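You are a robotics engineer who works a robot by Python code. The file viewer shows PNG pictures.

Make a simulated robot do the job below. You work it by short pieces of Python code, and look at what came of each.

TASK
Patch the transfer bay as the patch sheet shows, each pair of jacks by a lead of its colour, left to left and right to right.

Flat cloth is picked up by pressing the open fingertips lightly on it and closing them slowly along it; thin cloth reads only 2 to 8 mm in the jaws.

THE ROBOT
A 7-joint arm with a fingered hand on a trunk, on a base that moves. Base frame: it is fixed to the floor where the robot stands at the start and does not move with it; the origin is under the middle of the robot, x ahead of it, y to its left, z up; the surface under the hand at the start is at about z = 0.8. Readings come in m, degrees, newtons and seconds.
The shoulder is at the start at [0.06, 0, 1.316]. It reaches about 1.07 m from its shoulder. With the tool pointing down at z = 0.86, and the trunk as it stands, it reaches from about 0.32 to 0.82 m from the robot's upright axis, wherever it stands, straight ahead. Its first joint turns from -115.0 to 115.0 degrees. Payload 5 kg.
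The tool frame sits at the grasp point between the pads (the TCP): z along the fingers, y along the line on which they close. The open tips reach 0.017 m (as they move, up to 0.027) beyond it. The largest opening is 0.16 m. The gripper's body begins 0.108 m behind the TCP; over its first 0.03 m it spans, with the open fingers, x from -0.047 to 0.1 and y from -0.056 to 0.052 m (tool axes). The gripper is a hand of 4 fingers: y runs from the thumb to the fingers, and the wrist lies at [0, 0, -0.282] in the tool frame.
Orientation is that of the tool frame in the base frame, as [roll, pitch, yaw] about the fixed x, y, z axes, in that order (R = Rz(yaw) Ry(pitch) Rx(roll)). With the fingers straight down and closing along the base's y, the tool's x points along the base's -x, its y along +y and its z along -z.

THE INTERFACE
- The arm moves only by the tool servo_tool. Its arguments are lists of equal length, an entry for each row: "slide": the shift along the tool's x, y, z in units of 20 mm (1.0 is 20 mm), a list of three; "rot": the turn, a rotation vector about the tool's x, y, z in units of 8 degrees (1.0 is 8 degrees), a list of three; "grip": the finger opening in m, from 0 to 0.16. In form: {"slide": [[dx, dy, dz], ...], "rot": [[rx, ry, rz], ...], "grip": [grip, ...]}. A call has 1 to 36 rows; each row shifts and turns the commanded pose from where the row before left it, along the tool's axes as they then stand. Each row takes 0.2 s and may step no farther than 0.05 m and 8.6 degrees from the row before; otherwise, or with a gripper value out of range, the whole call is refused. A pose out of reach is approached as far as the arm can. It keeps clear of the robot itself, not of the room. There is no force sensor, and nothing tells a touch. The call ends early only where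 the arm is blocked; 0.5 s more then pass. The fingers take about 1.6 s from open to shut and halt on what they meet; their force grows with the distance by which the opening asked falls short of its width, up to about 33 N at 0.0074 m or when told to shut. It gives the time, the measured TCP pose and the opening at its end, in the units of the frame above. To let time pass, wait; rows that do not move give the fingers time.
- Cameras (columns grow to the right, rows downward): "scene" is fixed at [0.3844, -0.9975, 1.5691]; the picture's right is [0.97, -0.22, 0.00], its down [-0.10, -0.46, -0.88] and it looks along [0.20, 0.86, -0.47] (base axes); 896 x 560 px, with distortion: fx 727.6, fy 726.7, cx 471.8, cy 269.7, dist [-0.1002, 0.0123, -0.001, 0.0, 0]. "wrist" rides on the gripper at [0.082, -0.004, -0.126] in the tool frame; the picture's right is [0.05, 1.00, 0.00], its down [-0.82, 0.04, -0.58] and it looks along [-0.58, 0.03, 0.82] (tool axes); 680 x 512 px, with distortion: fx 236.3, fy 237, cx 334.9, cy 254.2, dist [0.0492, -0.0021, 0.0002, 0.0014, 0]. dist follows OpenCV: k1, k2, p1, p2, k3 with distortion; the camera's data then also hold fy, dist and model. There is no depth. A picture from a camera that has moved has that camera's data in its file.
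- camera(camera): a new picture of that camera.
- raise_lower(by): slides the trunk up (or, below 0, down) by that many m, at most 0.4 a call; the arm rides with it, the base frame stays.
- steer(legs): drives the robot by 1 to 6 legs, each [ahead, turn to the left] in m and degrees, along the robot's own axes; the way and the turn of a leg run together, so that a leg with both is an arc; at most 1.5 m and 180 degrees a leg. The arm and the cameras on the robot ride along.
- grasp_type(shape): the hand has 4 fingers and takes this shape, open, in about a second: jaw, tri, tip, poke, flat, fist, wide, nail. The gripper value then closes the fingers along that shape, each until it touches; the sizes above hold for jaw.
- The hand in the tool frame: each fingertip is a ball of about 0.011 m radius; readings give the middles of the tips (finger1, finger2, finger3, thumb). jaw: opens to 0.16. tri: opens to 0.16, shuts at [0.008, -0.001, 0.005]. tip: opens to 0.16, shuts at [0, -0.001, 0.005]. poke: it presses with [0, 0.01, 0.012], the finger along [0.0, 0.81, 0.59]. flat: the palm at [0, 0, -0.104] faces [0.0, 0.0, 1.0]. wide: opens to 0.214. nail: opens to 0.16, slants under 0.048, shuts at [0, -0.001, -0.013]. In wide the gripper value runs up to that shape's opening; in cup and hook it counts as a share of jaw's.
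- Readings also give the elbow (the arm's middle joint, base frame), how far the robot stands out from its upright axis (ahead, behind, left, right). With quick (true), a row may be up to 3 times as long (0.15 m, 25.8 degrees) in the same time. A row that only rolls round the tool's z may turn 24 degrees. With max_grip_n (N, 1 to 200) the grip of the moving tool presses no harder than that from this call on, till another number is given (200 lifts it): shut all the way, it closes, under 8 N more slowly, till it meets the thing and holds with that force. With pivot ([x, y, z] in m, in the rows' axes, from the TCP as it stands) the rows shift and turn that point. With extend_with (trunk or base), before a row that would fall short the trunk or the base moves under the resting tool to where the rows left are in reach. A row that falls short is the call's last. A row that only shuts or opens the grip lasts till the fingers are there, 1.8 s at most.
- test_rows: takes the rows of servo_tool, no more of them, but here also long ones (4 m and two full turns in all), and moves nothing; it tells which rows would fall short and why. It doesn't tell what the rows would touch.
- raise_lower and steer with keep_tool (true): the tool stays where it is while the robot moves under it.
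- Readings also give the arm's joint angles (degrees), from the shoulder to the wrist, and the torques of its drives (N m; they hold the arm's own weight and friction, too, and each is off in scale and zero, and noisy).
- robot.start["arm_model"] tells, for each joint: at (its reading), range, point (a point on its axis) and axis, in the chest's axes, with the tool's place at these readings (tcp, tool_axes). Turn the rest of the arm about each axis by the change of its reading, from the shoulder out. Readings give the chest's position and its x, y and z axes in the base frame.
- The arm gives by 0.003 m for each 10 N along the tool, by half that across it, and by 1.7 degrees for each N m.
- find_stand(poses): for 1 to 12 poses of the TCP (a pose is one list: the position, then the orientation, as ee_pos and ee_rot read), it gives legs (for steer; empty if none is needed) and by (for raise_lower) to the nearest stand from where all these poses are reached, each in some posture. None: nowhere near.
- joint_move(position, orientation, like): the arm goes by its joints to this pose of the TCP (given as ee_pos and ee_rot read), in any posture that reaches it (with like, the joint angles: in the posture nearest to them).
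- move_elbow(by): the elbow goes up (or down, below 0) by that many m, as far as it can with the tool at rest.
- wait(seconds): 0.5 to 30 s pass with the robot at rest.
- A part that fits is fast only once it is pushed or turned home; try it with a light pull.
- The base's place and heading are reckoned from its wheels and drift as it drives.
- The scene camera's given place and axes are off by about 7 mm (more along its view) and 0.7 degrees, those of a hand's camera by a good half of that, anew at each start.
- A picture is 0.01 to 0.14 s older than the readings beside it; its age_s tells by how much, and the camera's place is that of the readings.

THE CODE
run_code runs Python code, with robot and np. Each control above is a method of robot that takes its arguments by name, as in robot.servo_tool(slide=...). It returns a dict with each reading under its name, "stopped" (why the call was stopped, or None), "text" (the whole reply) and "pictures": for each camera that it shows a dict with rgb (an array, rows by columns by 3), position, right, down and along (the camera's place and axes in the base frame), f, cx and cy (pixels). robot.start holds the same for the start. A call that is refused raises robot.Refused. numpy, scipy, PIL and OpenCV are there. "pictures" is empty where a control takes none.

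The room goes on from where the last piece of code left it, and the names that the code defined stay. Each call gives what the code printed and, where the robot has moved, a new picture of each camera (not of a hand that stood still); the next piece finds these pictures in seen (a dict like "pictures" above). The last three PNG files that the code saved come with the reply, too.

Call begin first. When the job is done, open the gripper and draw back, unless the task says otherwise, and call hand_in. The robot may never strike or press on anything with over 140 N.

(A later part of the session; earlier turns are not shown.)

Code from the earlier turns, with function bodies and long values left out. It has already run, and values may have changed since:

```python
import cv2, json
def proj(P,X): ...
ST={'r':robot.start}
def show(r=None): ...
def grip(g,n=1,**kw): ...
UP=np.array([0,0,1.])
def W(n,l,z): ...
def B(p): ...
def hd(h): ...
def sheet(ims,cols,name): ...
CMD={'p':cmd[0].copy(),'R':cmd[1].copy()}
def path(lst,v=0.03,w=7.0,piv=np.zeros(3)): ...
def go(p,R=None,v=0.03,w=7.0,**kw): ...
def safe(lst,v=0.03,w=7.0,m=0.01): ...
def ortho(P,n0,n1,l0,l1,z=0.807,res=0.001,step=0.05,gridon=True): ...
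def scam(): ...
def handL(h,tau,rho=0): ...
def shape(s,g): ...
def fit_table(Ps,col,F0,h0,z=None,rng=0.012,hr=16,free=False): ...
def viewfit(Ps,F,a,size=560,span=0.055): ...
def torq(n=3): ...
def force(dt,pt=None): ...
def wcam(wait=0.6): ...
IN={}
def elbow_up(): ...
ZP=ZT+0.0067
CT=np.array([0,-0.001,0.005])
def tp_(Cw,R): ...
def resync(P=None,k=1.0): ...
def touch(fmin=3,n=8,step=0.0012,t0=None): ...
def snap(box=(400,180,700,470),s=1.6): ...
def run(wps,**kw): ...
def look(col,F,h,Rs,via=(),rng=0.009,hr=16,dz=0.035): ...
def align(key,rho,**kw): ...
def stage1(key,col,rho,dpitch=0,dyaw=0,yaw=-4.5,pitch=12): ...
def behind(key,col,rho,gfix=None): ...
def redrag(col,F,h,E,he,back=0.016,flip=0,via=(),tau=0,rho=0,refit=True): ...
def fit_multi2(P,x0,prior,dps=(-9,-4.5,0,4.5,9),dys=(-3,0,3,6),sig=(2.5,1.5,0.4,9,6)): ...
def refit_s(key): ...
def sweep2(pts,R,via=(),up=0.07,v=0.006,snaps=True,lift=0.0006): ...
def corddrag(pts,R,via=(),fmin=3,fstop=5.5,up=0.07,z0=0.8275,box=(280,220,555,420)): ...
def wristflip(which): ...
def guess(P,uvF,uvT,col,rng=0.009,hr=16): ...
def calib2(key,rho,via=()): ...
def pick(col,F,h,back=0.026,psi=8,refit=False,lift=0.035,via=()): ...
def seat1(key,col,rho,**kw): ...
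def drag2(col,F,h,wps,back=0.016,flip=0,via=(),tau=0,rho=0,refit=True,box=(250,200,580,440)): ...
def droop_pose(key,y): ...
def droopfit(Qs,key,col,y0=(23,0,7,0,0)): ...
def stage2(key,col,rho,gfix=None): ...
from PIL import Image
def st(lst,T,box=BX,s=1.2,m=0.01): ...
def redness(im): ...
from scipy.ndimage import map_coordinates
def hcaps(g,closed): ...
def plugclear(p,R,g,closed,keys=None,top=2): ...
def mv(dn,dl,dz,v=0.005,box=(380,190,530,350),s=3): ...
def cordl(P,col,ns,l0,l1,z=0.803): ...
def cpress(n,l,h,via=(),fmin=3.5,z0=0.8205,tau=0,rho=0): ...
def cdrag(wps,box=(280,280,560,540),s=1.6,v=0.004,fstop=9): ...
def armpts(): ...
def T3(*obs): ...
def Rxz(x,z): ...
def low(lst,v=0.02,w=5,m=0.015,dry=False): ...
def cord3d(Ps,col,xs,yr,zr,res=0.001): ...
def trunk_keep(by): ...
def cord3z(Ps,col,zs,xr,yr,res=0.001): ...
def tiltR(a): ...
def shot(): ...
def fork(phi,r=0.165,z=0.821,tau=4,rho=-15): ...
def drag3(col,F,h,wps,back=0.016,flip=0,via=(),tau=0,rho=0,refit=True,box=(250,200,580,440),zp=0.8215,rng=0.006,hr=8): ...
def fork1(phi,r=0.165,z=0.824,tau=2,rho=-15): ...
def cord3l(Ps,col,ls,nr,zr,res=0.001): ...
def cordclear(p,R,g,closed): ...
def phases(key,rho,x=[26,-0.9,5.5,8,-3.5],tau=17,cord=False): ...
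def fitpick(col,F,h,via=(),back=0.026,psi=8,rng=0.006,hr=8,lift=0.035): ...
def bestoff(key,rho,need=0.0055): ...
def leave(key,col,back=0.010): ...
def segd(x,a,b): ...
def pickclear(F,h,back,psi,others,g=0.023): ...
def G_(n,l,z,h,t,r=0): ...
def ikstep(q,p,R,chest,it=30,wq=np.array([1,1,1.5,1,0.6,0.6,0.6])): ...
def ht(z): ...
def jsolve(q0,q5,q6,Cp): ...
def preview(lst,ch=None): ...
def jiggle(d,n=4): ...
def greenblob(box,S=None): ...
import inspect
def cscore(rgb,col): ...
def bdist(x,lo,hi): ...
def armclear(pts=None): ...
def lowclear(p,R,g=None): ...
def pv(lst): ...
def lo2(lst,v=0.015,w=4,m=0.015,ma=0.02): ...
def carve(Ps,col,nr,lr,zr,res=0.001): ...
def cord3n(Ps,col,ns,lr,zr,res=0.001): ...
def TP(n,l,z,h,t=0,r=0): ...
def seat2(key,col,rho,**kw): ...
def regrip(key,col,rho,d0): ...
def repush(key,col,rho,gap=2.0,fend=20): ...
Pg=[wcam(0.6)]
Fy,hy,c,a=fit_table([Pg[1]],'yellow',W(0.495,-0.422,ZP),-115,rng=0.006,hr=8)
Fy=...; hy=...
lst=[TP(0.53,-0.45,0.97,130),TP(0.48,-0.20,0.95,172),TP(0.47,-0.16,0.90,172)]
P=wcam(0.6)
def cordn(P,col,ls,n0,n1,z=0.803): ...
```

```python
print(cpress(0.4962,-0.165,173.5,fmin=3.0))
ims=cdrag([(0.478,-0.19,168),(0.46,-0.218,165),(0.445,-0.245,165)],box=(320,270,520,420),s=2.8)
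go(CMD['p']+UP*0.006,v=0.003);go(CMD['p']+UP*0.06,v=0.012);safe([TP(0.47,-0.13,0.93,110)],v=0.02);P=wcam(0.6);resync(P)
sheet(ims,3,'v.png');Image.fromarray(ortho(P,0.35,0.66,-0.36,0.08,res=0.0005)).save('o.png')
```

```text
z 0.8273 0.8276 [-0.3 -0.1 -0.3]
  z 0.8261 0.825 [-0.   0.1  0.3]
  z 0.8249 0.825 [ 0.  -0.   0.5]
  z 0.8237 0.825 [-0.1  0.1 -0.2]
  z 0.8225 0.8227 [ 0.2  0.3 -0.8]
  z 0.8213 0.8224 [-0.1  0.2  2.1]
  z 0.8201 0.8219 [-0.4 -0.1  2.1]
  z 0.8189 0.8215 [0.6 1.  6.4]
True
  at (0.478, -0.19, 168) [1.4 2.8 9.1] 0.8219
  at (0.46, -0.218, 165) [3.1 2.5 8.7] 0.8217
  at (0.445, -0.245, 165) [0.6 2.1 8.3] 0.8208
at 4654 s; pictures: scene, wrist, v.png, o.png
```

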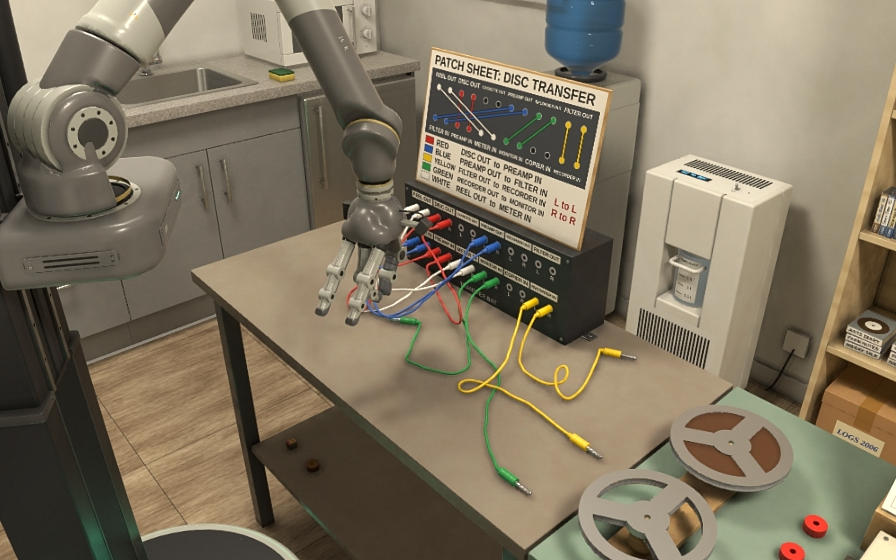

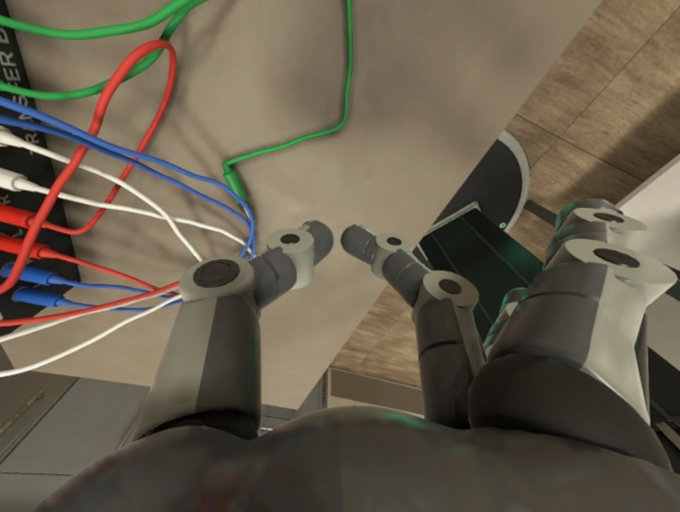

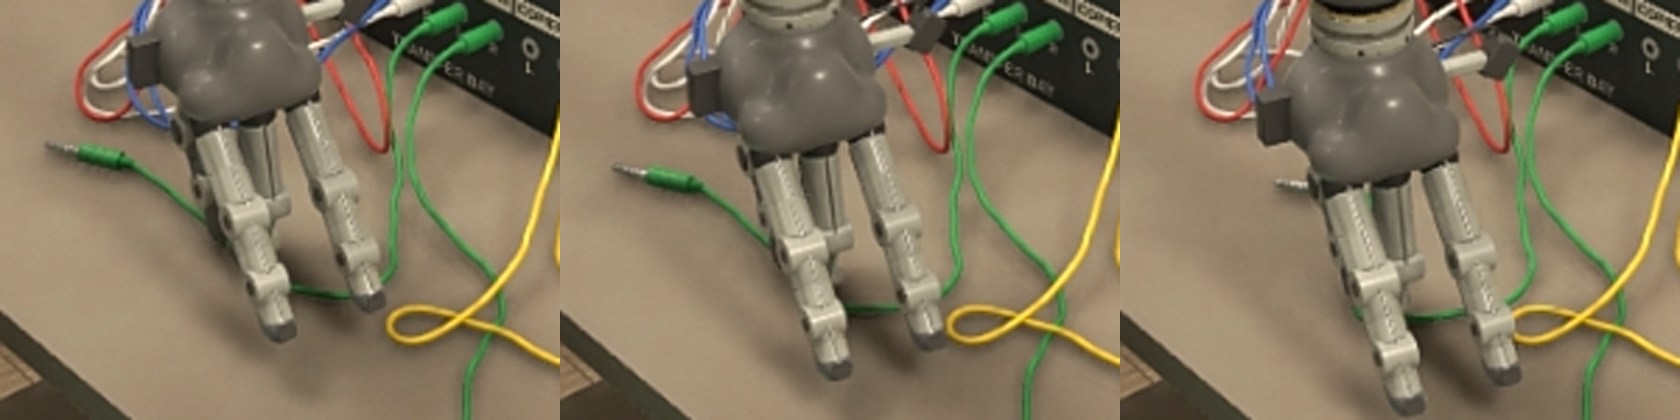

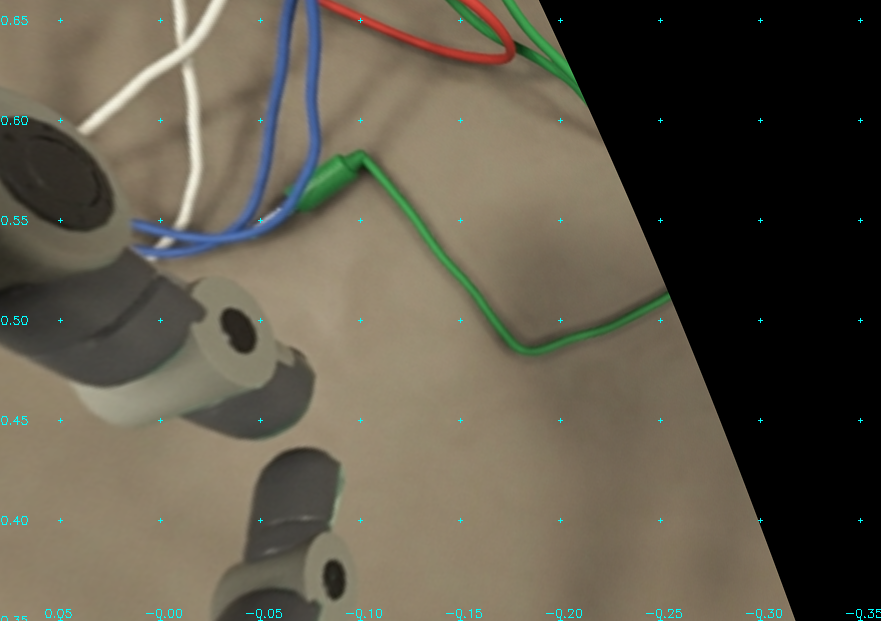

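```python
grip(0.002)
safe([TP(0.49,-0.18,0.93,150,0,6),TP(0.524,-0.198,0.87,178,0,12)],v=0.02,w=8);P=wcam(0.5);resync(P,0.9)
go(*TP(0.524,-0.198,0.83,178,0,12),v=0.008);P=wcam(0.5);resync(P,0.7);t0=torq(2)
go(*TP(0.524,-0.198,0.818,178,0,12),v=0.004);print(touch(2.0,6,t0=t0));go(CMD['p']+UP*0.0015);zc=(CMD['p']+CMD['R']@CT)[2];print(zc)
BX=(320,270,520,420);sc=2.2;ims=[]
for n,l in ((0.495,-0.196),(0.465,-0.20),(0.435,-0.207),(0.405,-0.216)):
    go(*TP(n,l,zc,178,0,12),v=0.006);ims.append(cv2.resize(wcam(0)['rgb'][0:330,120:560],(440,330)))
sheet(ims,4,'v.png');show()
```

```text
z 0.8219 0.8212 [-0.1  0.3  0.2]
  z 0.8207 0.8193 [ 0.1  0.3 -0.2]
  z 0.8195 0.8201 [-0.7  0.6  3.3]
True
0.8159
t 4673.4 p [0.4583, 0.0118, 0.8185] [168.0, 0.1, 27.6] g 0.0 q [-21.6, 55.8, -11.6, 125.6, -147.9, 4.8, -137.0]
at 4674 s; pictures: scene, wrist, v.png
```

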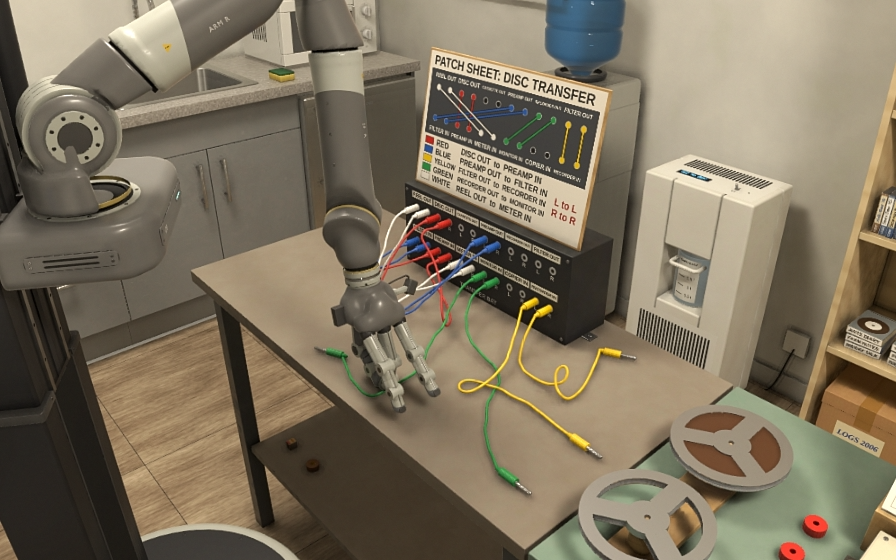

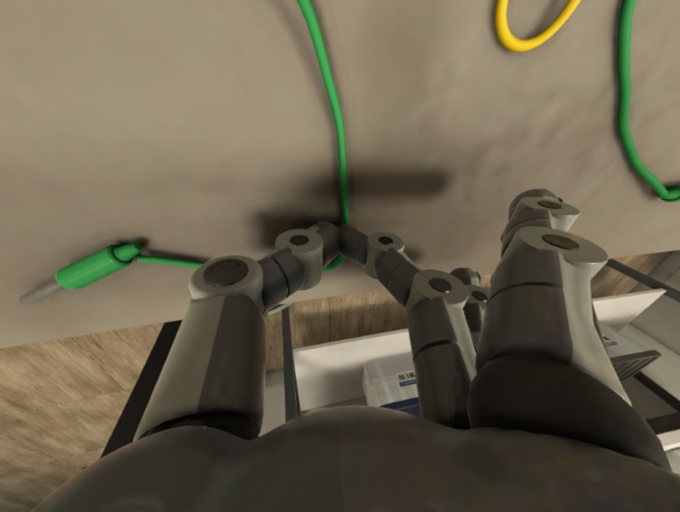

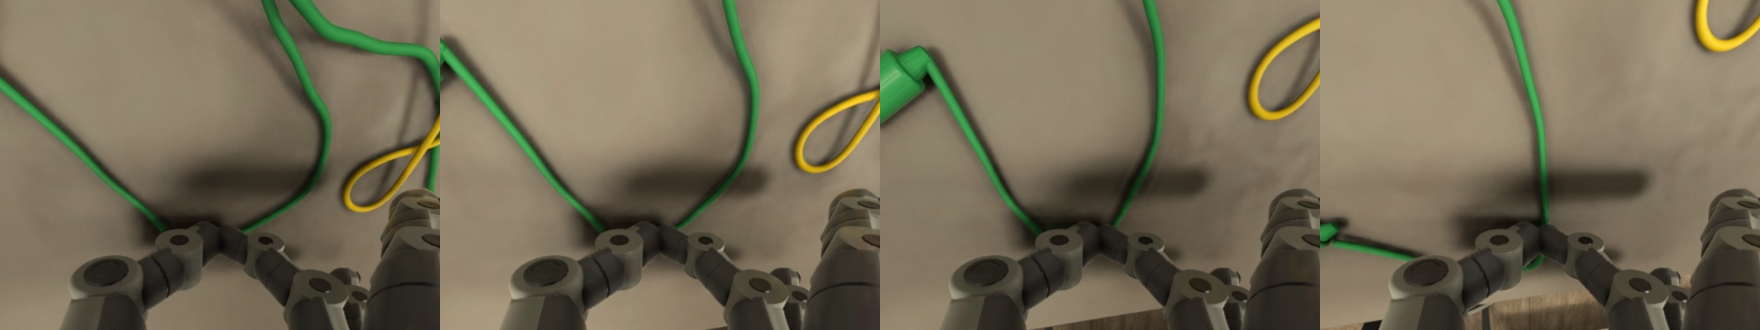

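```python
BX=(290,300,490,430);sc=2.2;ims=[]
go(*TP(0.425,-0.205,zc+0.002,178,0,12),v=0.004);ims.append(snap(BX,sc));go(*TP(0.435,-0.20,0.84,178,0,10),v=0.005);ims.append(snap(BX,sc))
lst=[TP(0.46,-0.17,0.90,170,0,0),TP(0.47,-0.12,0.93,110,0,0)];preview(lst);safe(lst,v=0.015,w=6);P=wcam(0.6);resync(P);ims.append(snap(BX,sc))
sheet(ims,3,'v.png');Image.fromarray(ortho(P,0.30,0.66,-0.36,0.08,res=0.0005)).save('o.png');show()
```

```text
[ -25.   44.  -16.  122. -138.  -21. -126.] elbow [ 0.35 -0.07  1.55] wrist [ 0.46 -0.17  1.19]
   [ -38.   40.  -23.  124. -133.  -26.  -61.] elbow [ 0.33 -0.01  1.57] wrist [ 0.47 -0.12  1.22]
every row is in reach
t 4682.0 p [0.4661, 0.1272, 0.9326] [180.0, -0.1, -40.2] g 0.0 q [-44.2, 42.8, -29.6, 124.3, -121.5, -29.6, -68.8]
at 4682 s; pictures: scene, wrist, v.png, o.png
```

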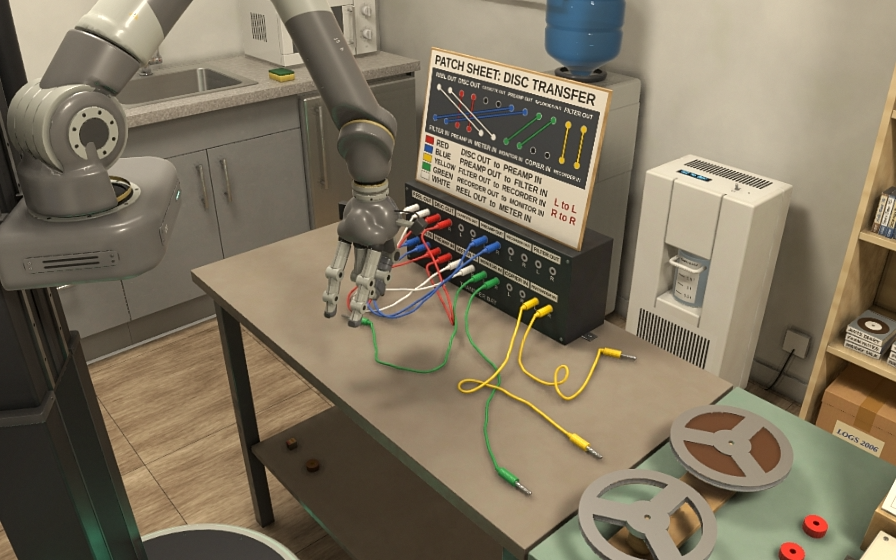

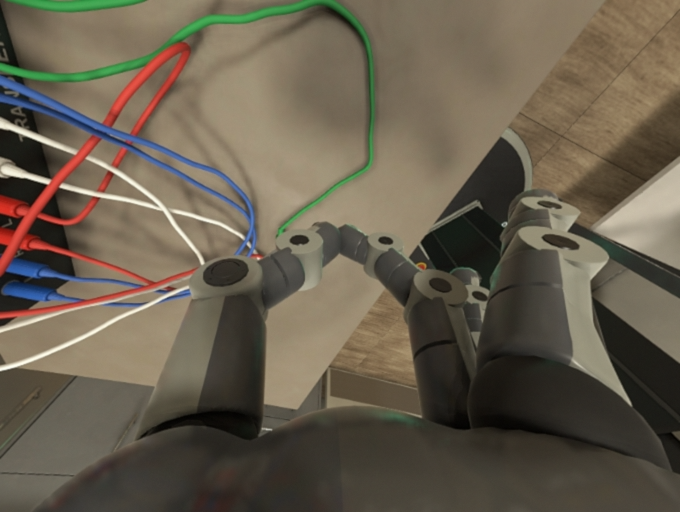

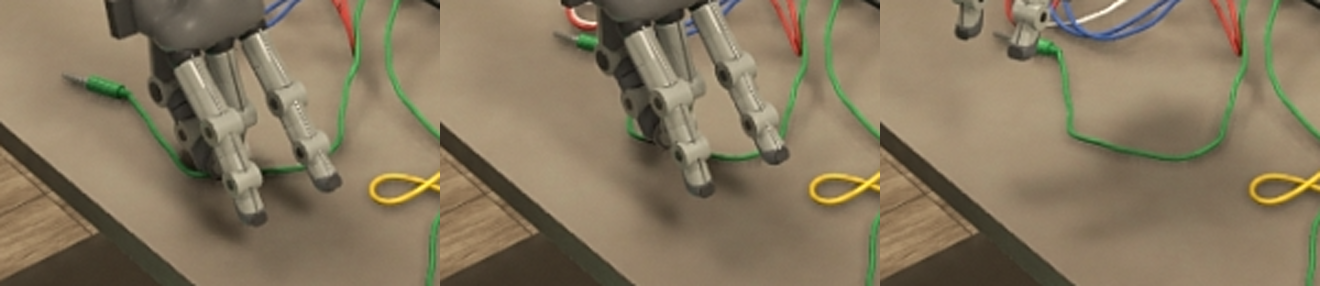

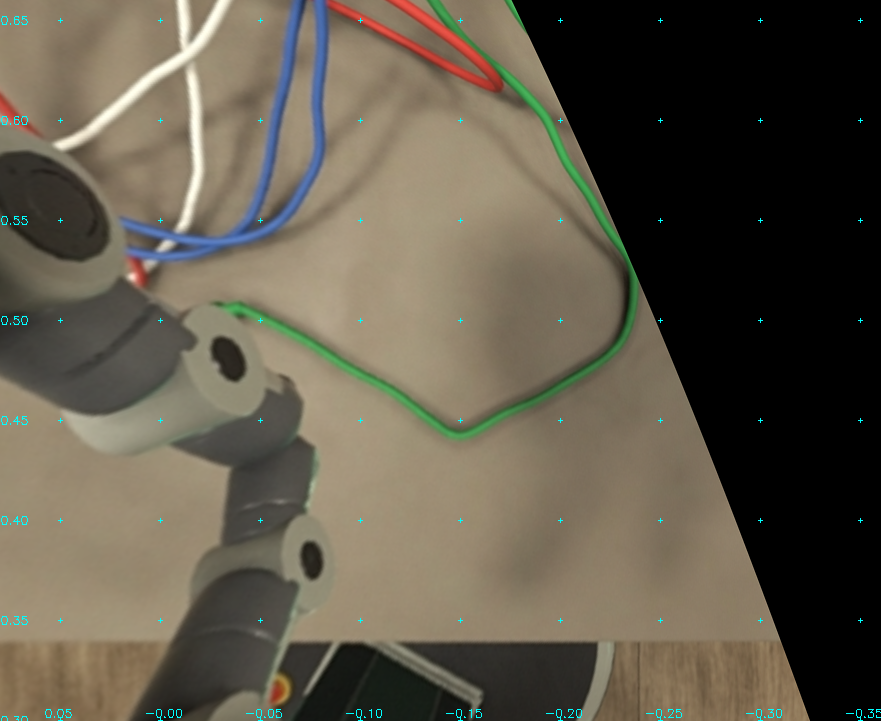

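```python
safe([TP(0.485,-0.035,0.93,118)],v=0.02);P=wcam(0.6);resync(P)
Fg,hg,c,a=fit_table([P],'green',W(0.487,-0.005,ZP),120,rng=0.012,hr=16);print(B(Fg),hg,c);sheet(viewfit([P],Fg,a,500,span=0.09),1,'z.png')
assert c<-0.85
Fg,hg=drag3('green',Fg,hg,[(0.474,-0.045,100),(0.462,-0.085,78),(0.452,-0.12,58)],back=0.016,box=(290,255,490,400),rng=0.003,zp=0.8225,refit=False)
```

```text
[ 0.4916 -0.0025  0.8072] 111.0177970152169 -1.449883796596191
look [ 0.4922 -0.0017  0.8072] 111.2 -1.41
press [1.1 1.1 2.3] 0.8235 0.0041
press [1.8 1.1 3.4] 0.8224 0.0027
after [ 0.4563 -0.0998  0.8072] 76.8 -1.37
at 4707 s; pictures: scene, wrist, z.png, o.png, v.png
```

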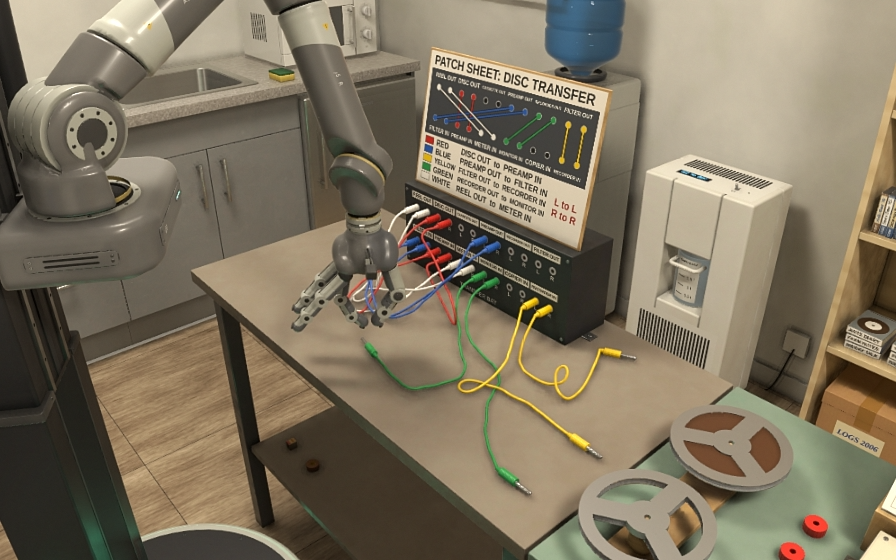

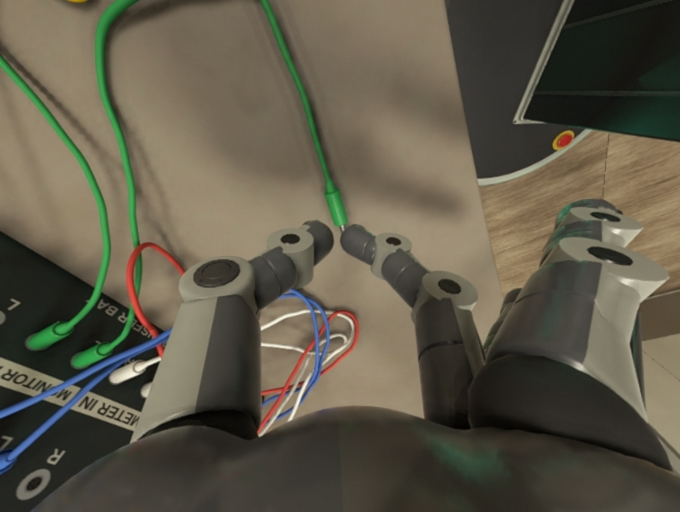

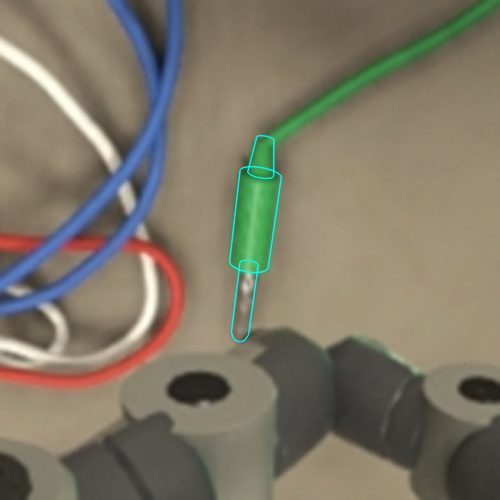

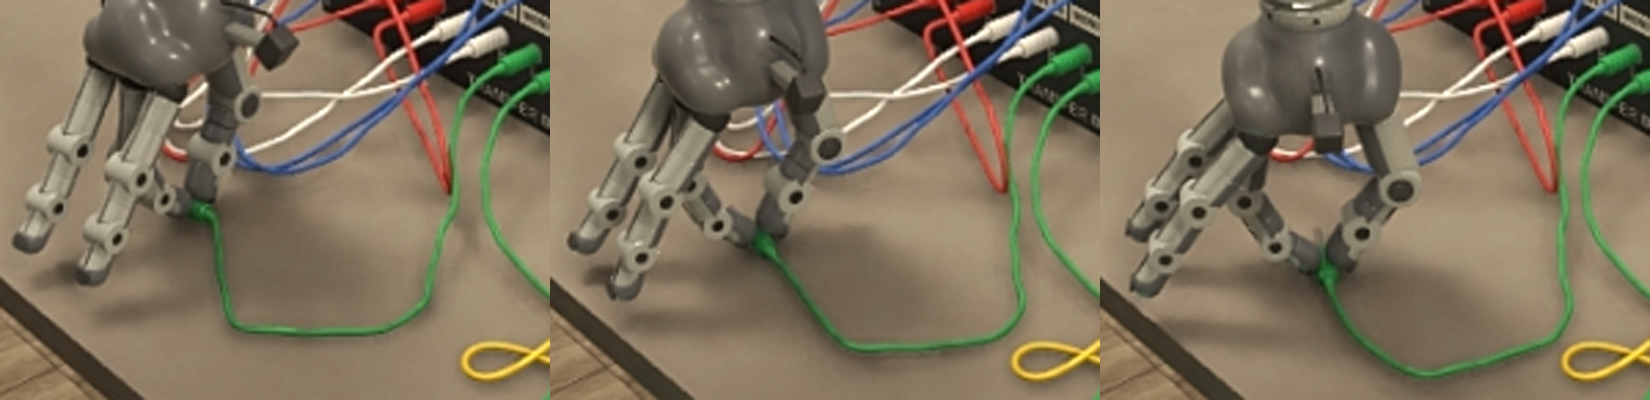

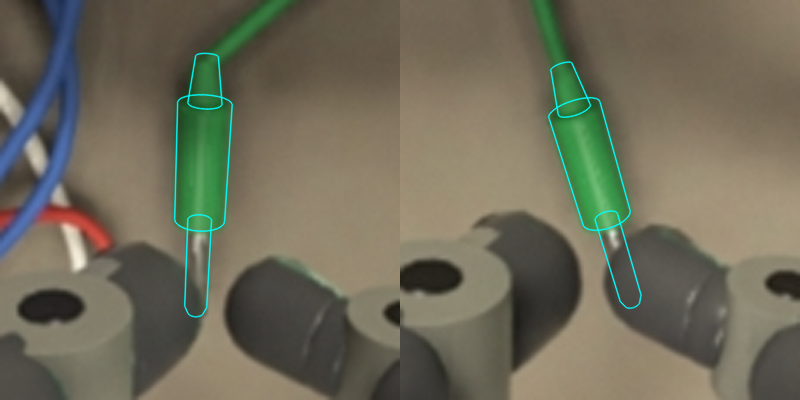

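```python
key=('T',9);col='green';rho=34;SKIP={key};IN['x']=np.array([26.3,-0.9,5.9,10,-4.5])
go(CMD['p']+UP*0.05);shape('nail',0.023);phases(key,rho)
v=fitpick('green',Fg,hg,back=0.028,psi=8,rng=0.004); sheet(v,3,'v.png')
car=[G_(0.47,-0.145,0.90,72,6,3),G_(0.52,-0.185,1.0,38,6,12),G_(0.59,-0.20,1.005,12,8,25),G_(0.648,-0.198,0.985,5,8,33)];preview(car)
```

```text
rho 34
  cal0     [(60.3, 'fi/T8')]  table 153 every row is in reach

  cal1     [(55.1, 'fi/T8')]  table 155 
  cal2     [(53.1, 's3/T7')]  table 132 
  align    [(23.2, 'fi/T8')]  table 116 
  feed     [(11.9, 'fi/T8')]  table 116 
  open13   [(11.5, 'fi/T8')]  table 115 
  sh open  [(18.0, 'fi/T8')]  table 110 
  sh end   [(8.5, 'fi/T8')]  table 114 every row is in reach

  leave    [(9.6, 'fi/T8')]  table 109 
fit [ 0.4565 -0.1     0.8072] 77.2 -1.35
fit [ 0.4565 -0.1     0.8072] 77.2 0 shift [0. 0. 0.] off [ 0.7601 -1.7632  1.3829] [-25.0, 56.6, -16.1, 118.0, -105.1, -29.1, -67.9]
  z 0.8135 cmd 0.8145 f [ 0.1  0.4 -0.4]
  z 0.8125 cmd 0.8133 f [ 0.2 -0.  -0. ]
  z 0.8122 cmd 0.8121 f [0.6 0.7 1. ]
  z 0.8126 cmd 0.8109 f [0.3 0.2 2.9]
  z 0.8121 cmd 0.8097 f [ 0.6 -0.7  4.5]
pinch-aim [-0.7  0.7 -1.4]
  cands [(52.3, 29.1, 9.3), (52.3, 29.2, 9.4), (51.9, 29.2, 9.4)]
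width 0.0091 0.0089 x [29.15 -0.61  5.99  9.35 -6.32] {0: (9.0, -0.17), 1: (4.0, -0.3), 2: (15.6, 0.17), 3: (11.0, -0.12), 4: (3.0, -0.09), 5: (6.0, 0.3)}
   [ -29.   49.  -21.  119. -118.  -32.  -39.] elbow [ 0.37 -0.05  1.52] wrist [ 0.47 -0.18  1.17]
   [ -27.   43.  -27.  107. -125.  -57.   13.] elbow [ 0.34 -0.06  1.56] wrist [ 0.53 -0.25  1.26]
   [ -19.   52.  -26.   91. -108.  -75.   39.] elbow [ 0.37 -0.11  1.51] wrist [ 0.58 -0.32  1.25]
   [-15.  62. -24.  77. -99. -85.  51.] elbow [ 0.39 -0.13  1.45] wrist [ 0.62 -0.34  1.21]
every row is in reach
at 4732 s; pictures: scene, wrist, v.png
```

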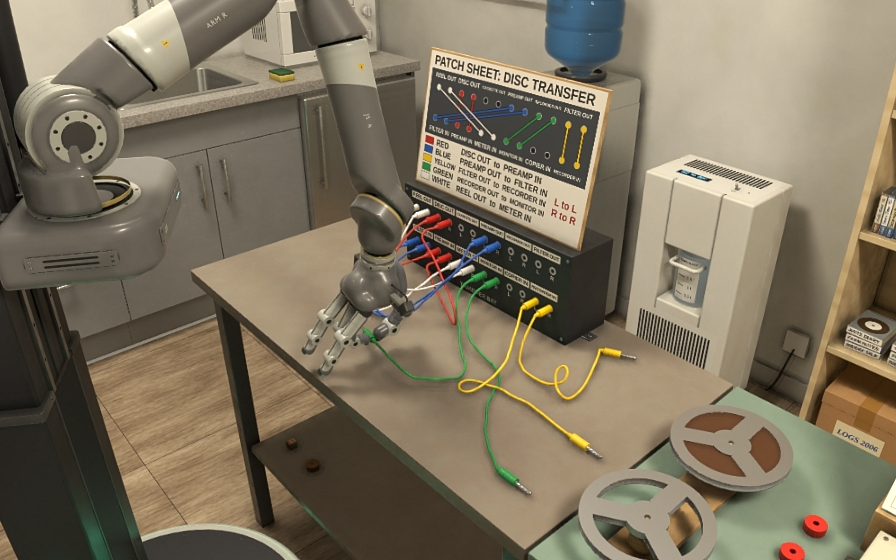

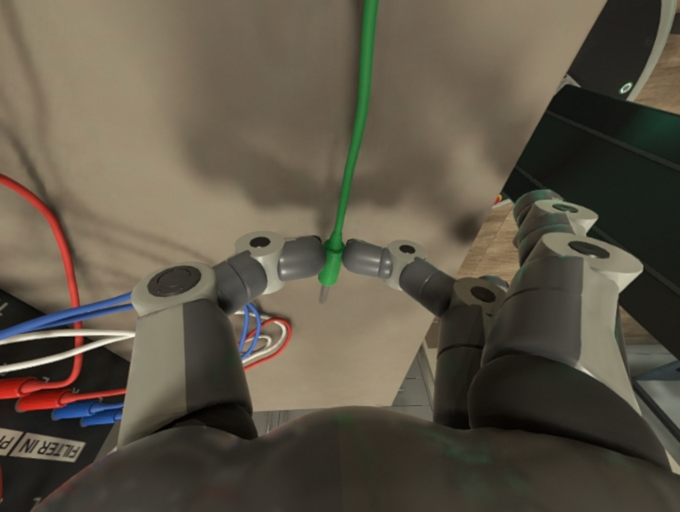

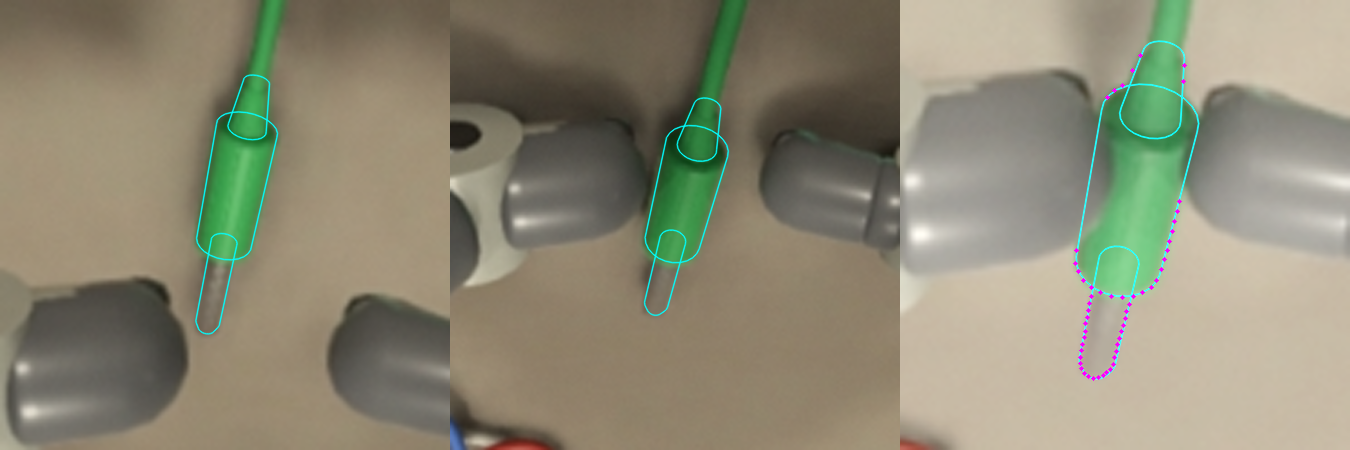

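```python
BX=(340,190,600,420);sc=2.2;ims=[]
st(car[:2],3.0,BX,sc,m=0.002);st(car[2:],3.2,BX,sc,m=0.004)
v=calib2(key,rho);ims.append(snap(BX,sc));sheet(ims,3,'o.png'); sheet(v,4,'v.png'); print(IN['x'].round(2), IN['agree']);show();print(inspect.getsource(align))
```

```text
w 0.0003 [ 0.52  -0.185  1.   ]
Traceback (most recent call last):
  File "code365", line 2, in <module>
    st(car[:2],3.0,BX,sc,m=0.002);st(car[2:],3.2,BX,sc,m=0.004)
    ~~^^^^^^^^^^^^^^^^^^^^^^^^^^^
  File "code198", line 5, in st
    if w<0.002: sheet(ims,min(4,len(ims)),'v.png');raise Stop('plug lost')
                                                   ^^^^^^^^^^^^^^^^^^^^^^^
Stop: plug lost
at 4735 s; pictures: scene, wrist, v.png
```

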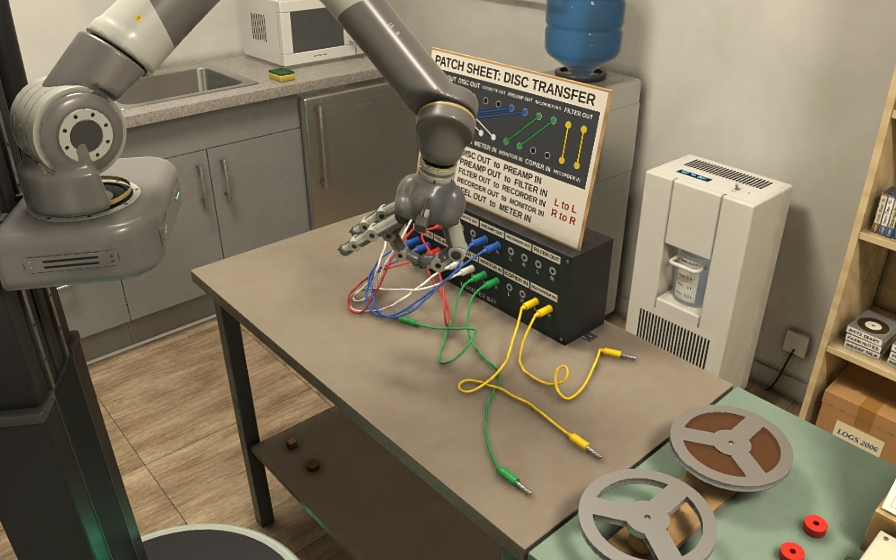

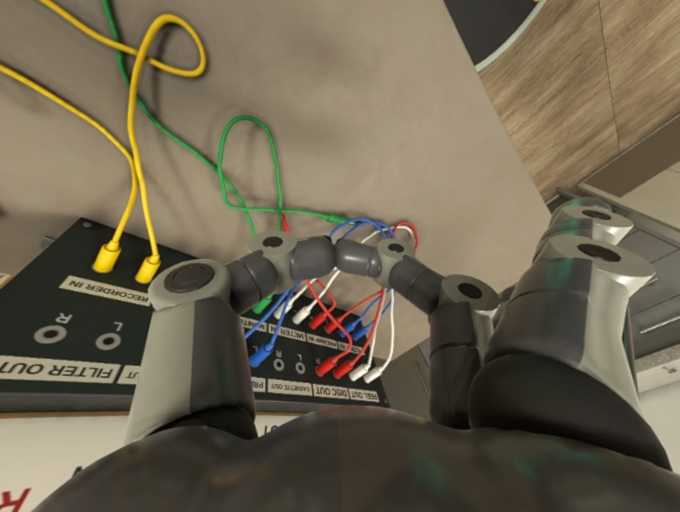

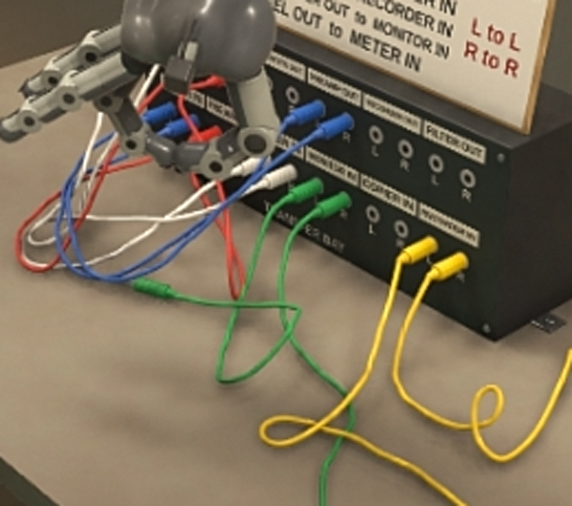

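```python
grip(0.023,max_grip_n=200);SKIP=set()
safe([G_(0.52,-0.14,0.97,60,5,0)],v=0.02);Pg=[wcam(0.6)];resync(Pg[-1])
safe([G_(0.53,-0.20,0.95,10,0,0)],v=0.02);Pg.append(wcam(0.6));resync(Pg[-1])
safe([G_(0.53,-0.12,0.95,110,5,0)],v=0.02,w=8);Pg.append(wcam(0.6));resync(Pg[-1])
sheet([ortho(P_,0.42,0.72,-0.34,0.04,res=0.00065) for P_ in Pg],3,'o.png')
S=scam();print(cord3l(Pg+[S],'green',[-0.11,-0.125,-0.14,-0.155,-0.17,-0.185,-0.2],(0.55,0.62),(0.80,0.87)))
```

```text
[[ 0.576 -0.11   0.807  1.04 ]
 [ 0.582 -0.125  0.808  0.983]
 [ 0.587 -0.14   0.81   0.984]
 [ 0.593 -0.155  0.815  0.996]
 [ 0.587 -0.17   0.806  1.083]
 [ 0.569 -0.185  0.805  1.11 ]
 [ 0.619 -0.2    0.826  1.116]]
at 4745 s; pictures: scene, wrist, o.png
```

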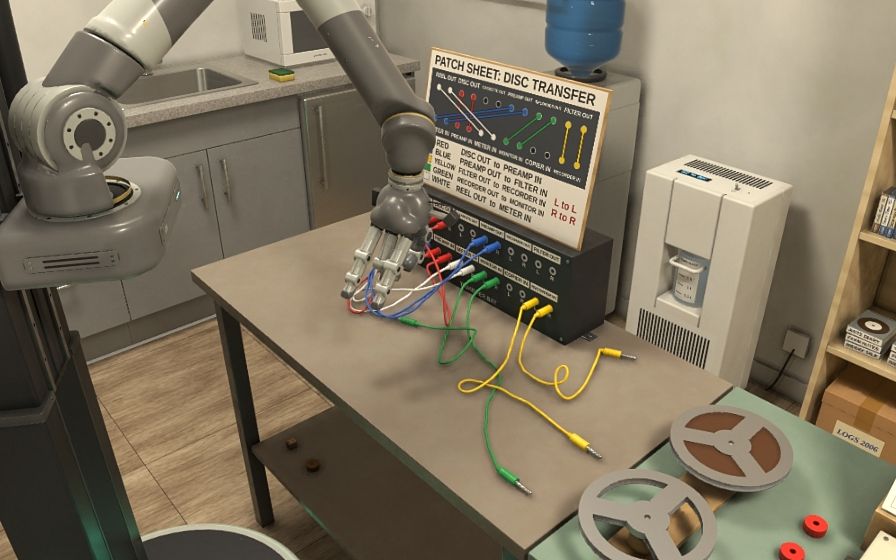

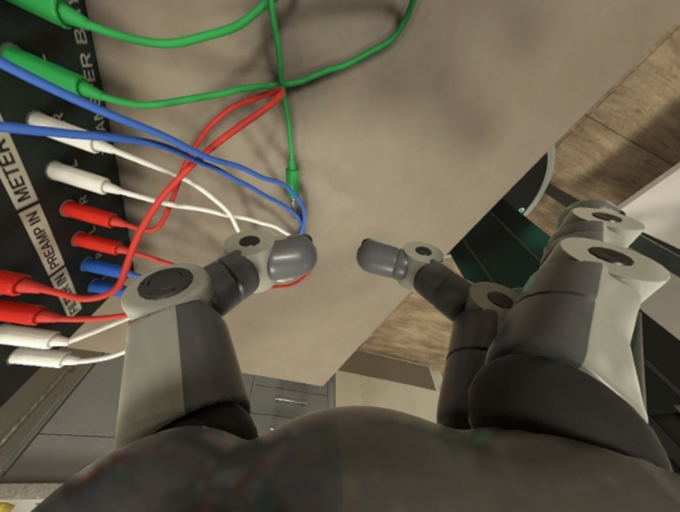

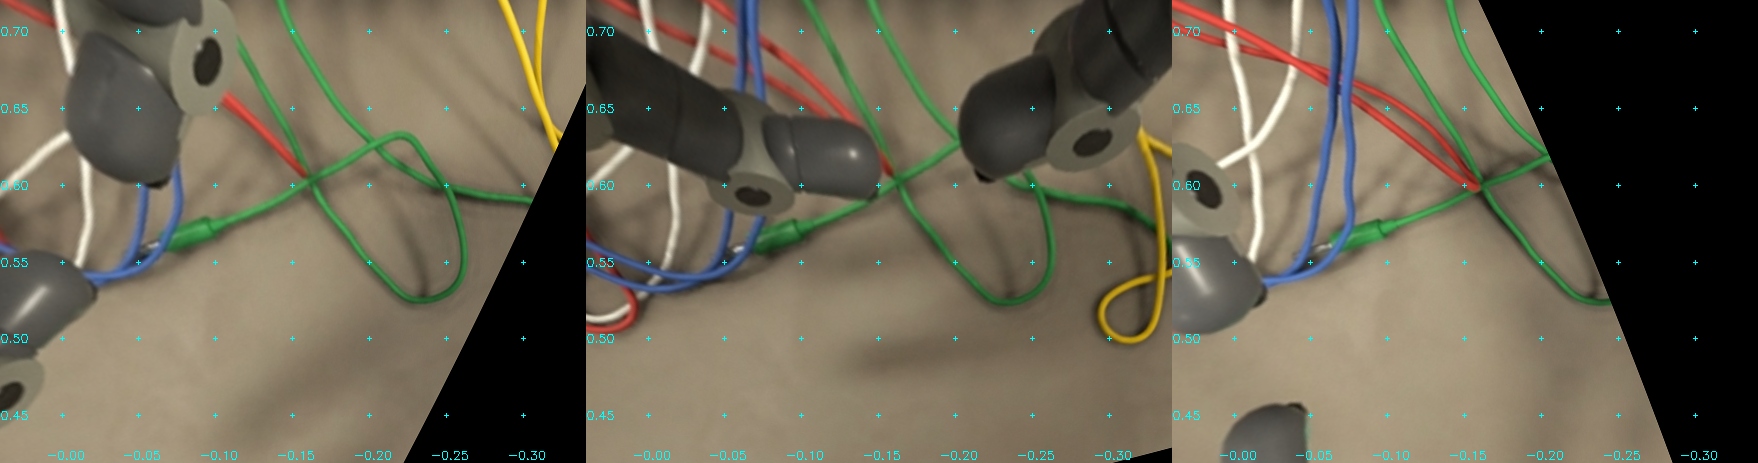

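```python
Fg,hg,c,a=fit_table([Pg[0],Pg[1]],'green',W(0.561,-0.066,ZP),108,rng=0.006,hr=8);print(B(Fg),hg,c);v=viewfit([Pg[0]],Fg,a,400)
safe([G_(0.50,-0.15,1.0,108,10,0)],v=0.02);shape('tip',0.004)
C=Fg-hd(hg)*0.018;c_=B(C);d_=B(hd(hg))*0.035
def TQ(back,z,t=25): return tp_(np.r_[(C-hd(hg)*back)[:2],z],handL(hg,t,0))
wp=[(0.545,-0.092,95,20),(0.513,-0.10,62,10),(0.485,-0.11,30,0)]
preview([TQ(0.04,0.90),TQ(0.035,0.829),TQ(0,0.829)]+[TP(n,l,0.817,h,t) for n,l,h,t in wp])
safe([TQ(0.045,0.93),TQ(0.04,0.875)],v=0.015,m=0.004);P=wcam(0.6);resync(P,0.9)
go(*TQ(0.035,0.830),v=0.006);P=wcam(0.5);resync(P,0.7);go(*TQ(0,0.829),v=0.004);P=wcam(0.6);v+=viewfit([P],Fg,a,400);sheet(v,2,'v.png')
```

```text
[ 0.5625 -0.0732  0.8072] 110.84399230588973 -1.0904324512783095
   [ -26.   63.  -24.   85. -113.  -74.  -51.] elbow [ 0.41 -0.07  1.44] wrist [ 0.63 -0.24  1.16]
   [ -25.   71.  -23.   81. -111.  -70.  -55.] elbow [ 0.43 -0.07  1.39] wrist [ 0.62 -0.24  1.09]
   [ -28.   69.  -22.   86. -110.  -66.  -57.] elbow [ 0.43 -0.05  1.4 ] wrist [ 0.61 -0.2   1.09]
   [ -30.   65.  -22.   99. -103.  -52.  -59.] elbow [ 0.42 -0.04  1.43] wrist [ 0.55 -0.19  1.09]
   [-35.  60. -22. 114. -90. -33. -49.] elbow [ 0.4  -0.01  1.46] wrist [ 0.49 -0.14  1.1 ]
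   [ -41.   59.  -24.  116. -102.  -25.   -5.] elbow [0.4  0.03 1.46] wrist [ 0.48 -0.11  1.1 ]
every row is in reach
at 4762 s; pictures: scene, wrist, v.png
```

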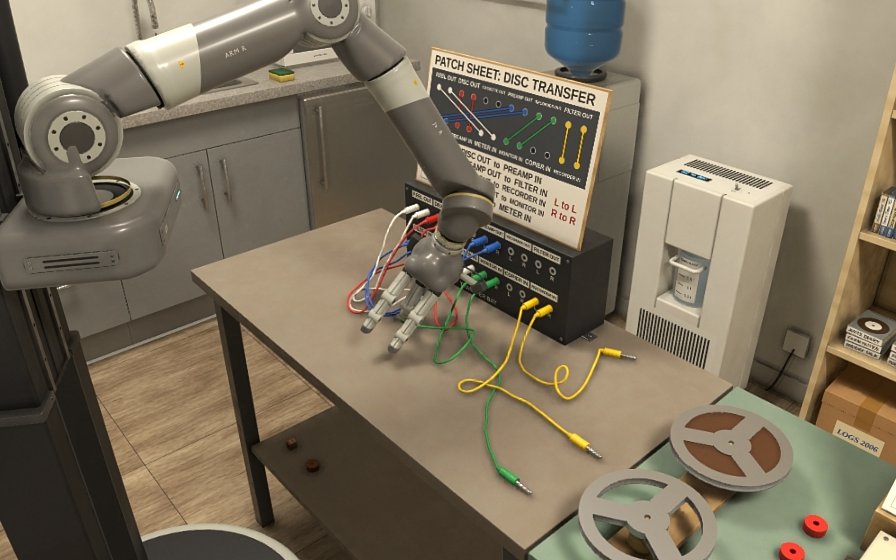

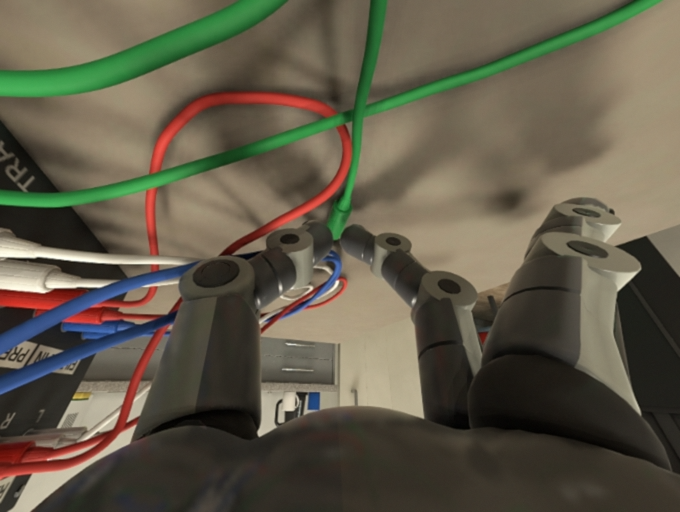

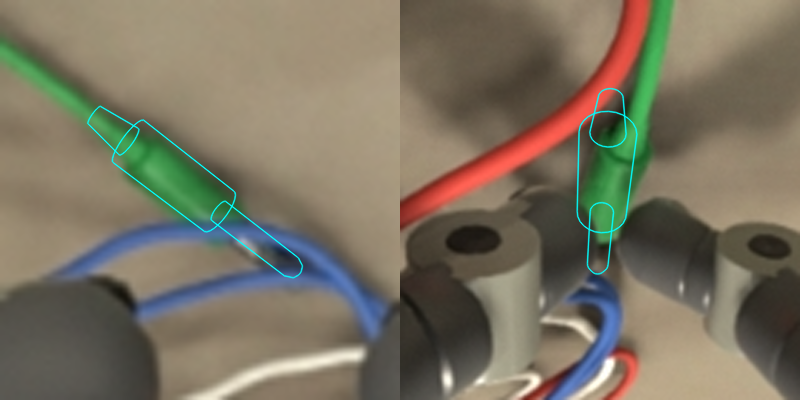

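```python
C=C+hd(hg)*0.008+hd(hg+90)*0.0015
go(*TQ(0,0.826),v=0.003);t0=torq(3);zc=0.8185
go(*TQ(0,zc),v=0.002);f=force(torq(3)-t0,CMD['p']);print(f.round(1),ST['r']['ee_pos'][2],ST['r']['grip_width'])
for i in range(4):
    if f[2]>3: break
    zc-=0.001;go(*TQ(0,zc),v=0.002);f=force(torq(3)-t0,CMD['p']);print(f.round(1),ST['r']['ee_pos'][2],ST['r']['grip_width'])
ims=[cv2.resize(wcam(0)['rgb'][30:360,120:560],(440,330))]
for n,l,h,t in wp:
    run(path([TP(n,l,zc,h,t)],v=0.004,w=2,piv=CT));ims.append(cv2.resize(wcam(0)['rgb'][30:360,120:560],(440,330)))
sheet(ims,4,'v.png')
```

```text
[0.5 0.8 1.6] 0.8225 0.0059
[ 1. -0.  3.] 0.8218 0.0033
at 4779 s; pictures: scene, wrist, v.png
```

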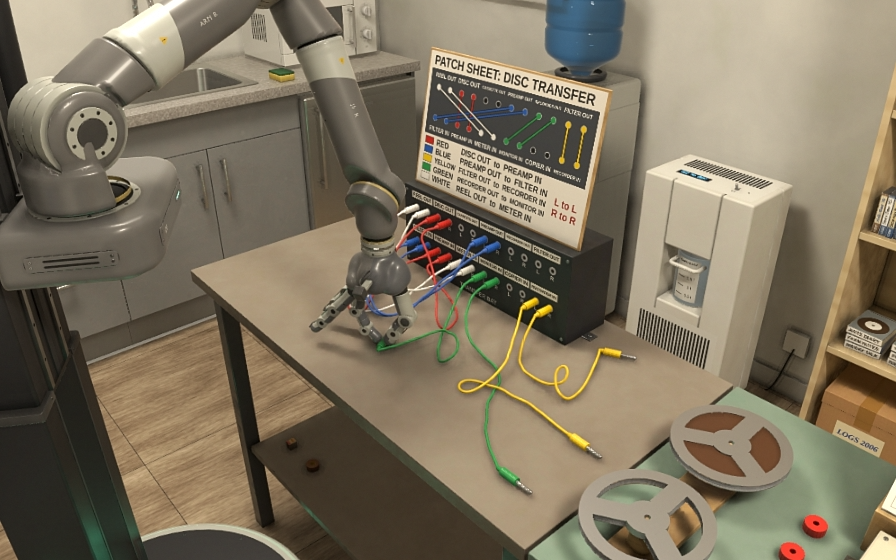

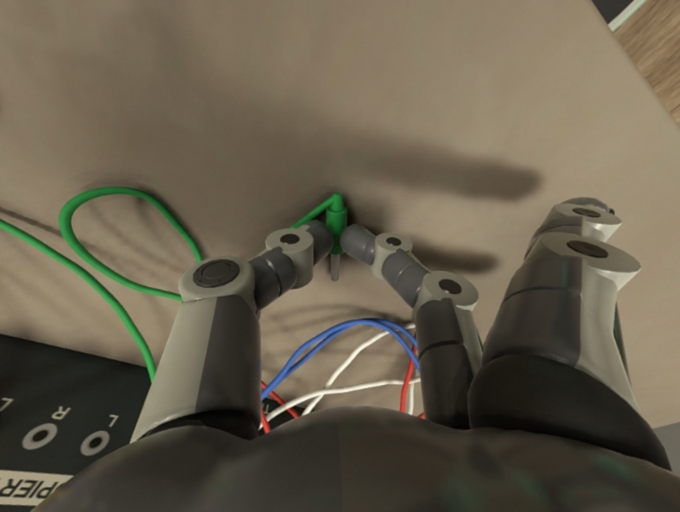

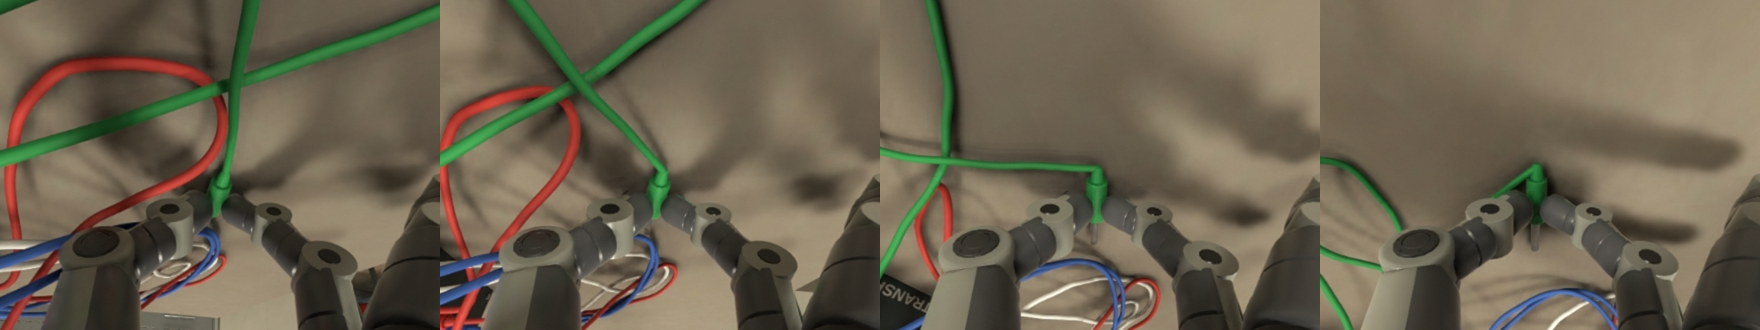

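```python
run(path([TP(0.475,-0.098,zc,66,0)],v=0.004,w=2,piv=CT));ims=[cv2.resize(wcam(0.5)['rgb'][30:360,120:560],(440,330))]
for dz in (0.005,0.003,0.006):
    go(CMD['p']+UP*dz,v=0.002);ims.append(cv2.resize(wcam(1.0)['rgb'][30:360,120:560],(440,330)))
sheet(ims,4,'v.png')
```

```text
at 4789 s; pictures: scene, wrist, v.png
```

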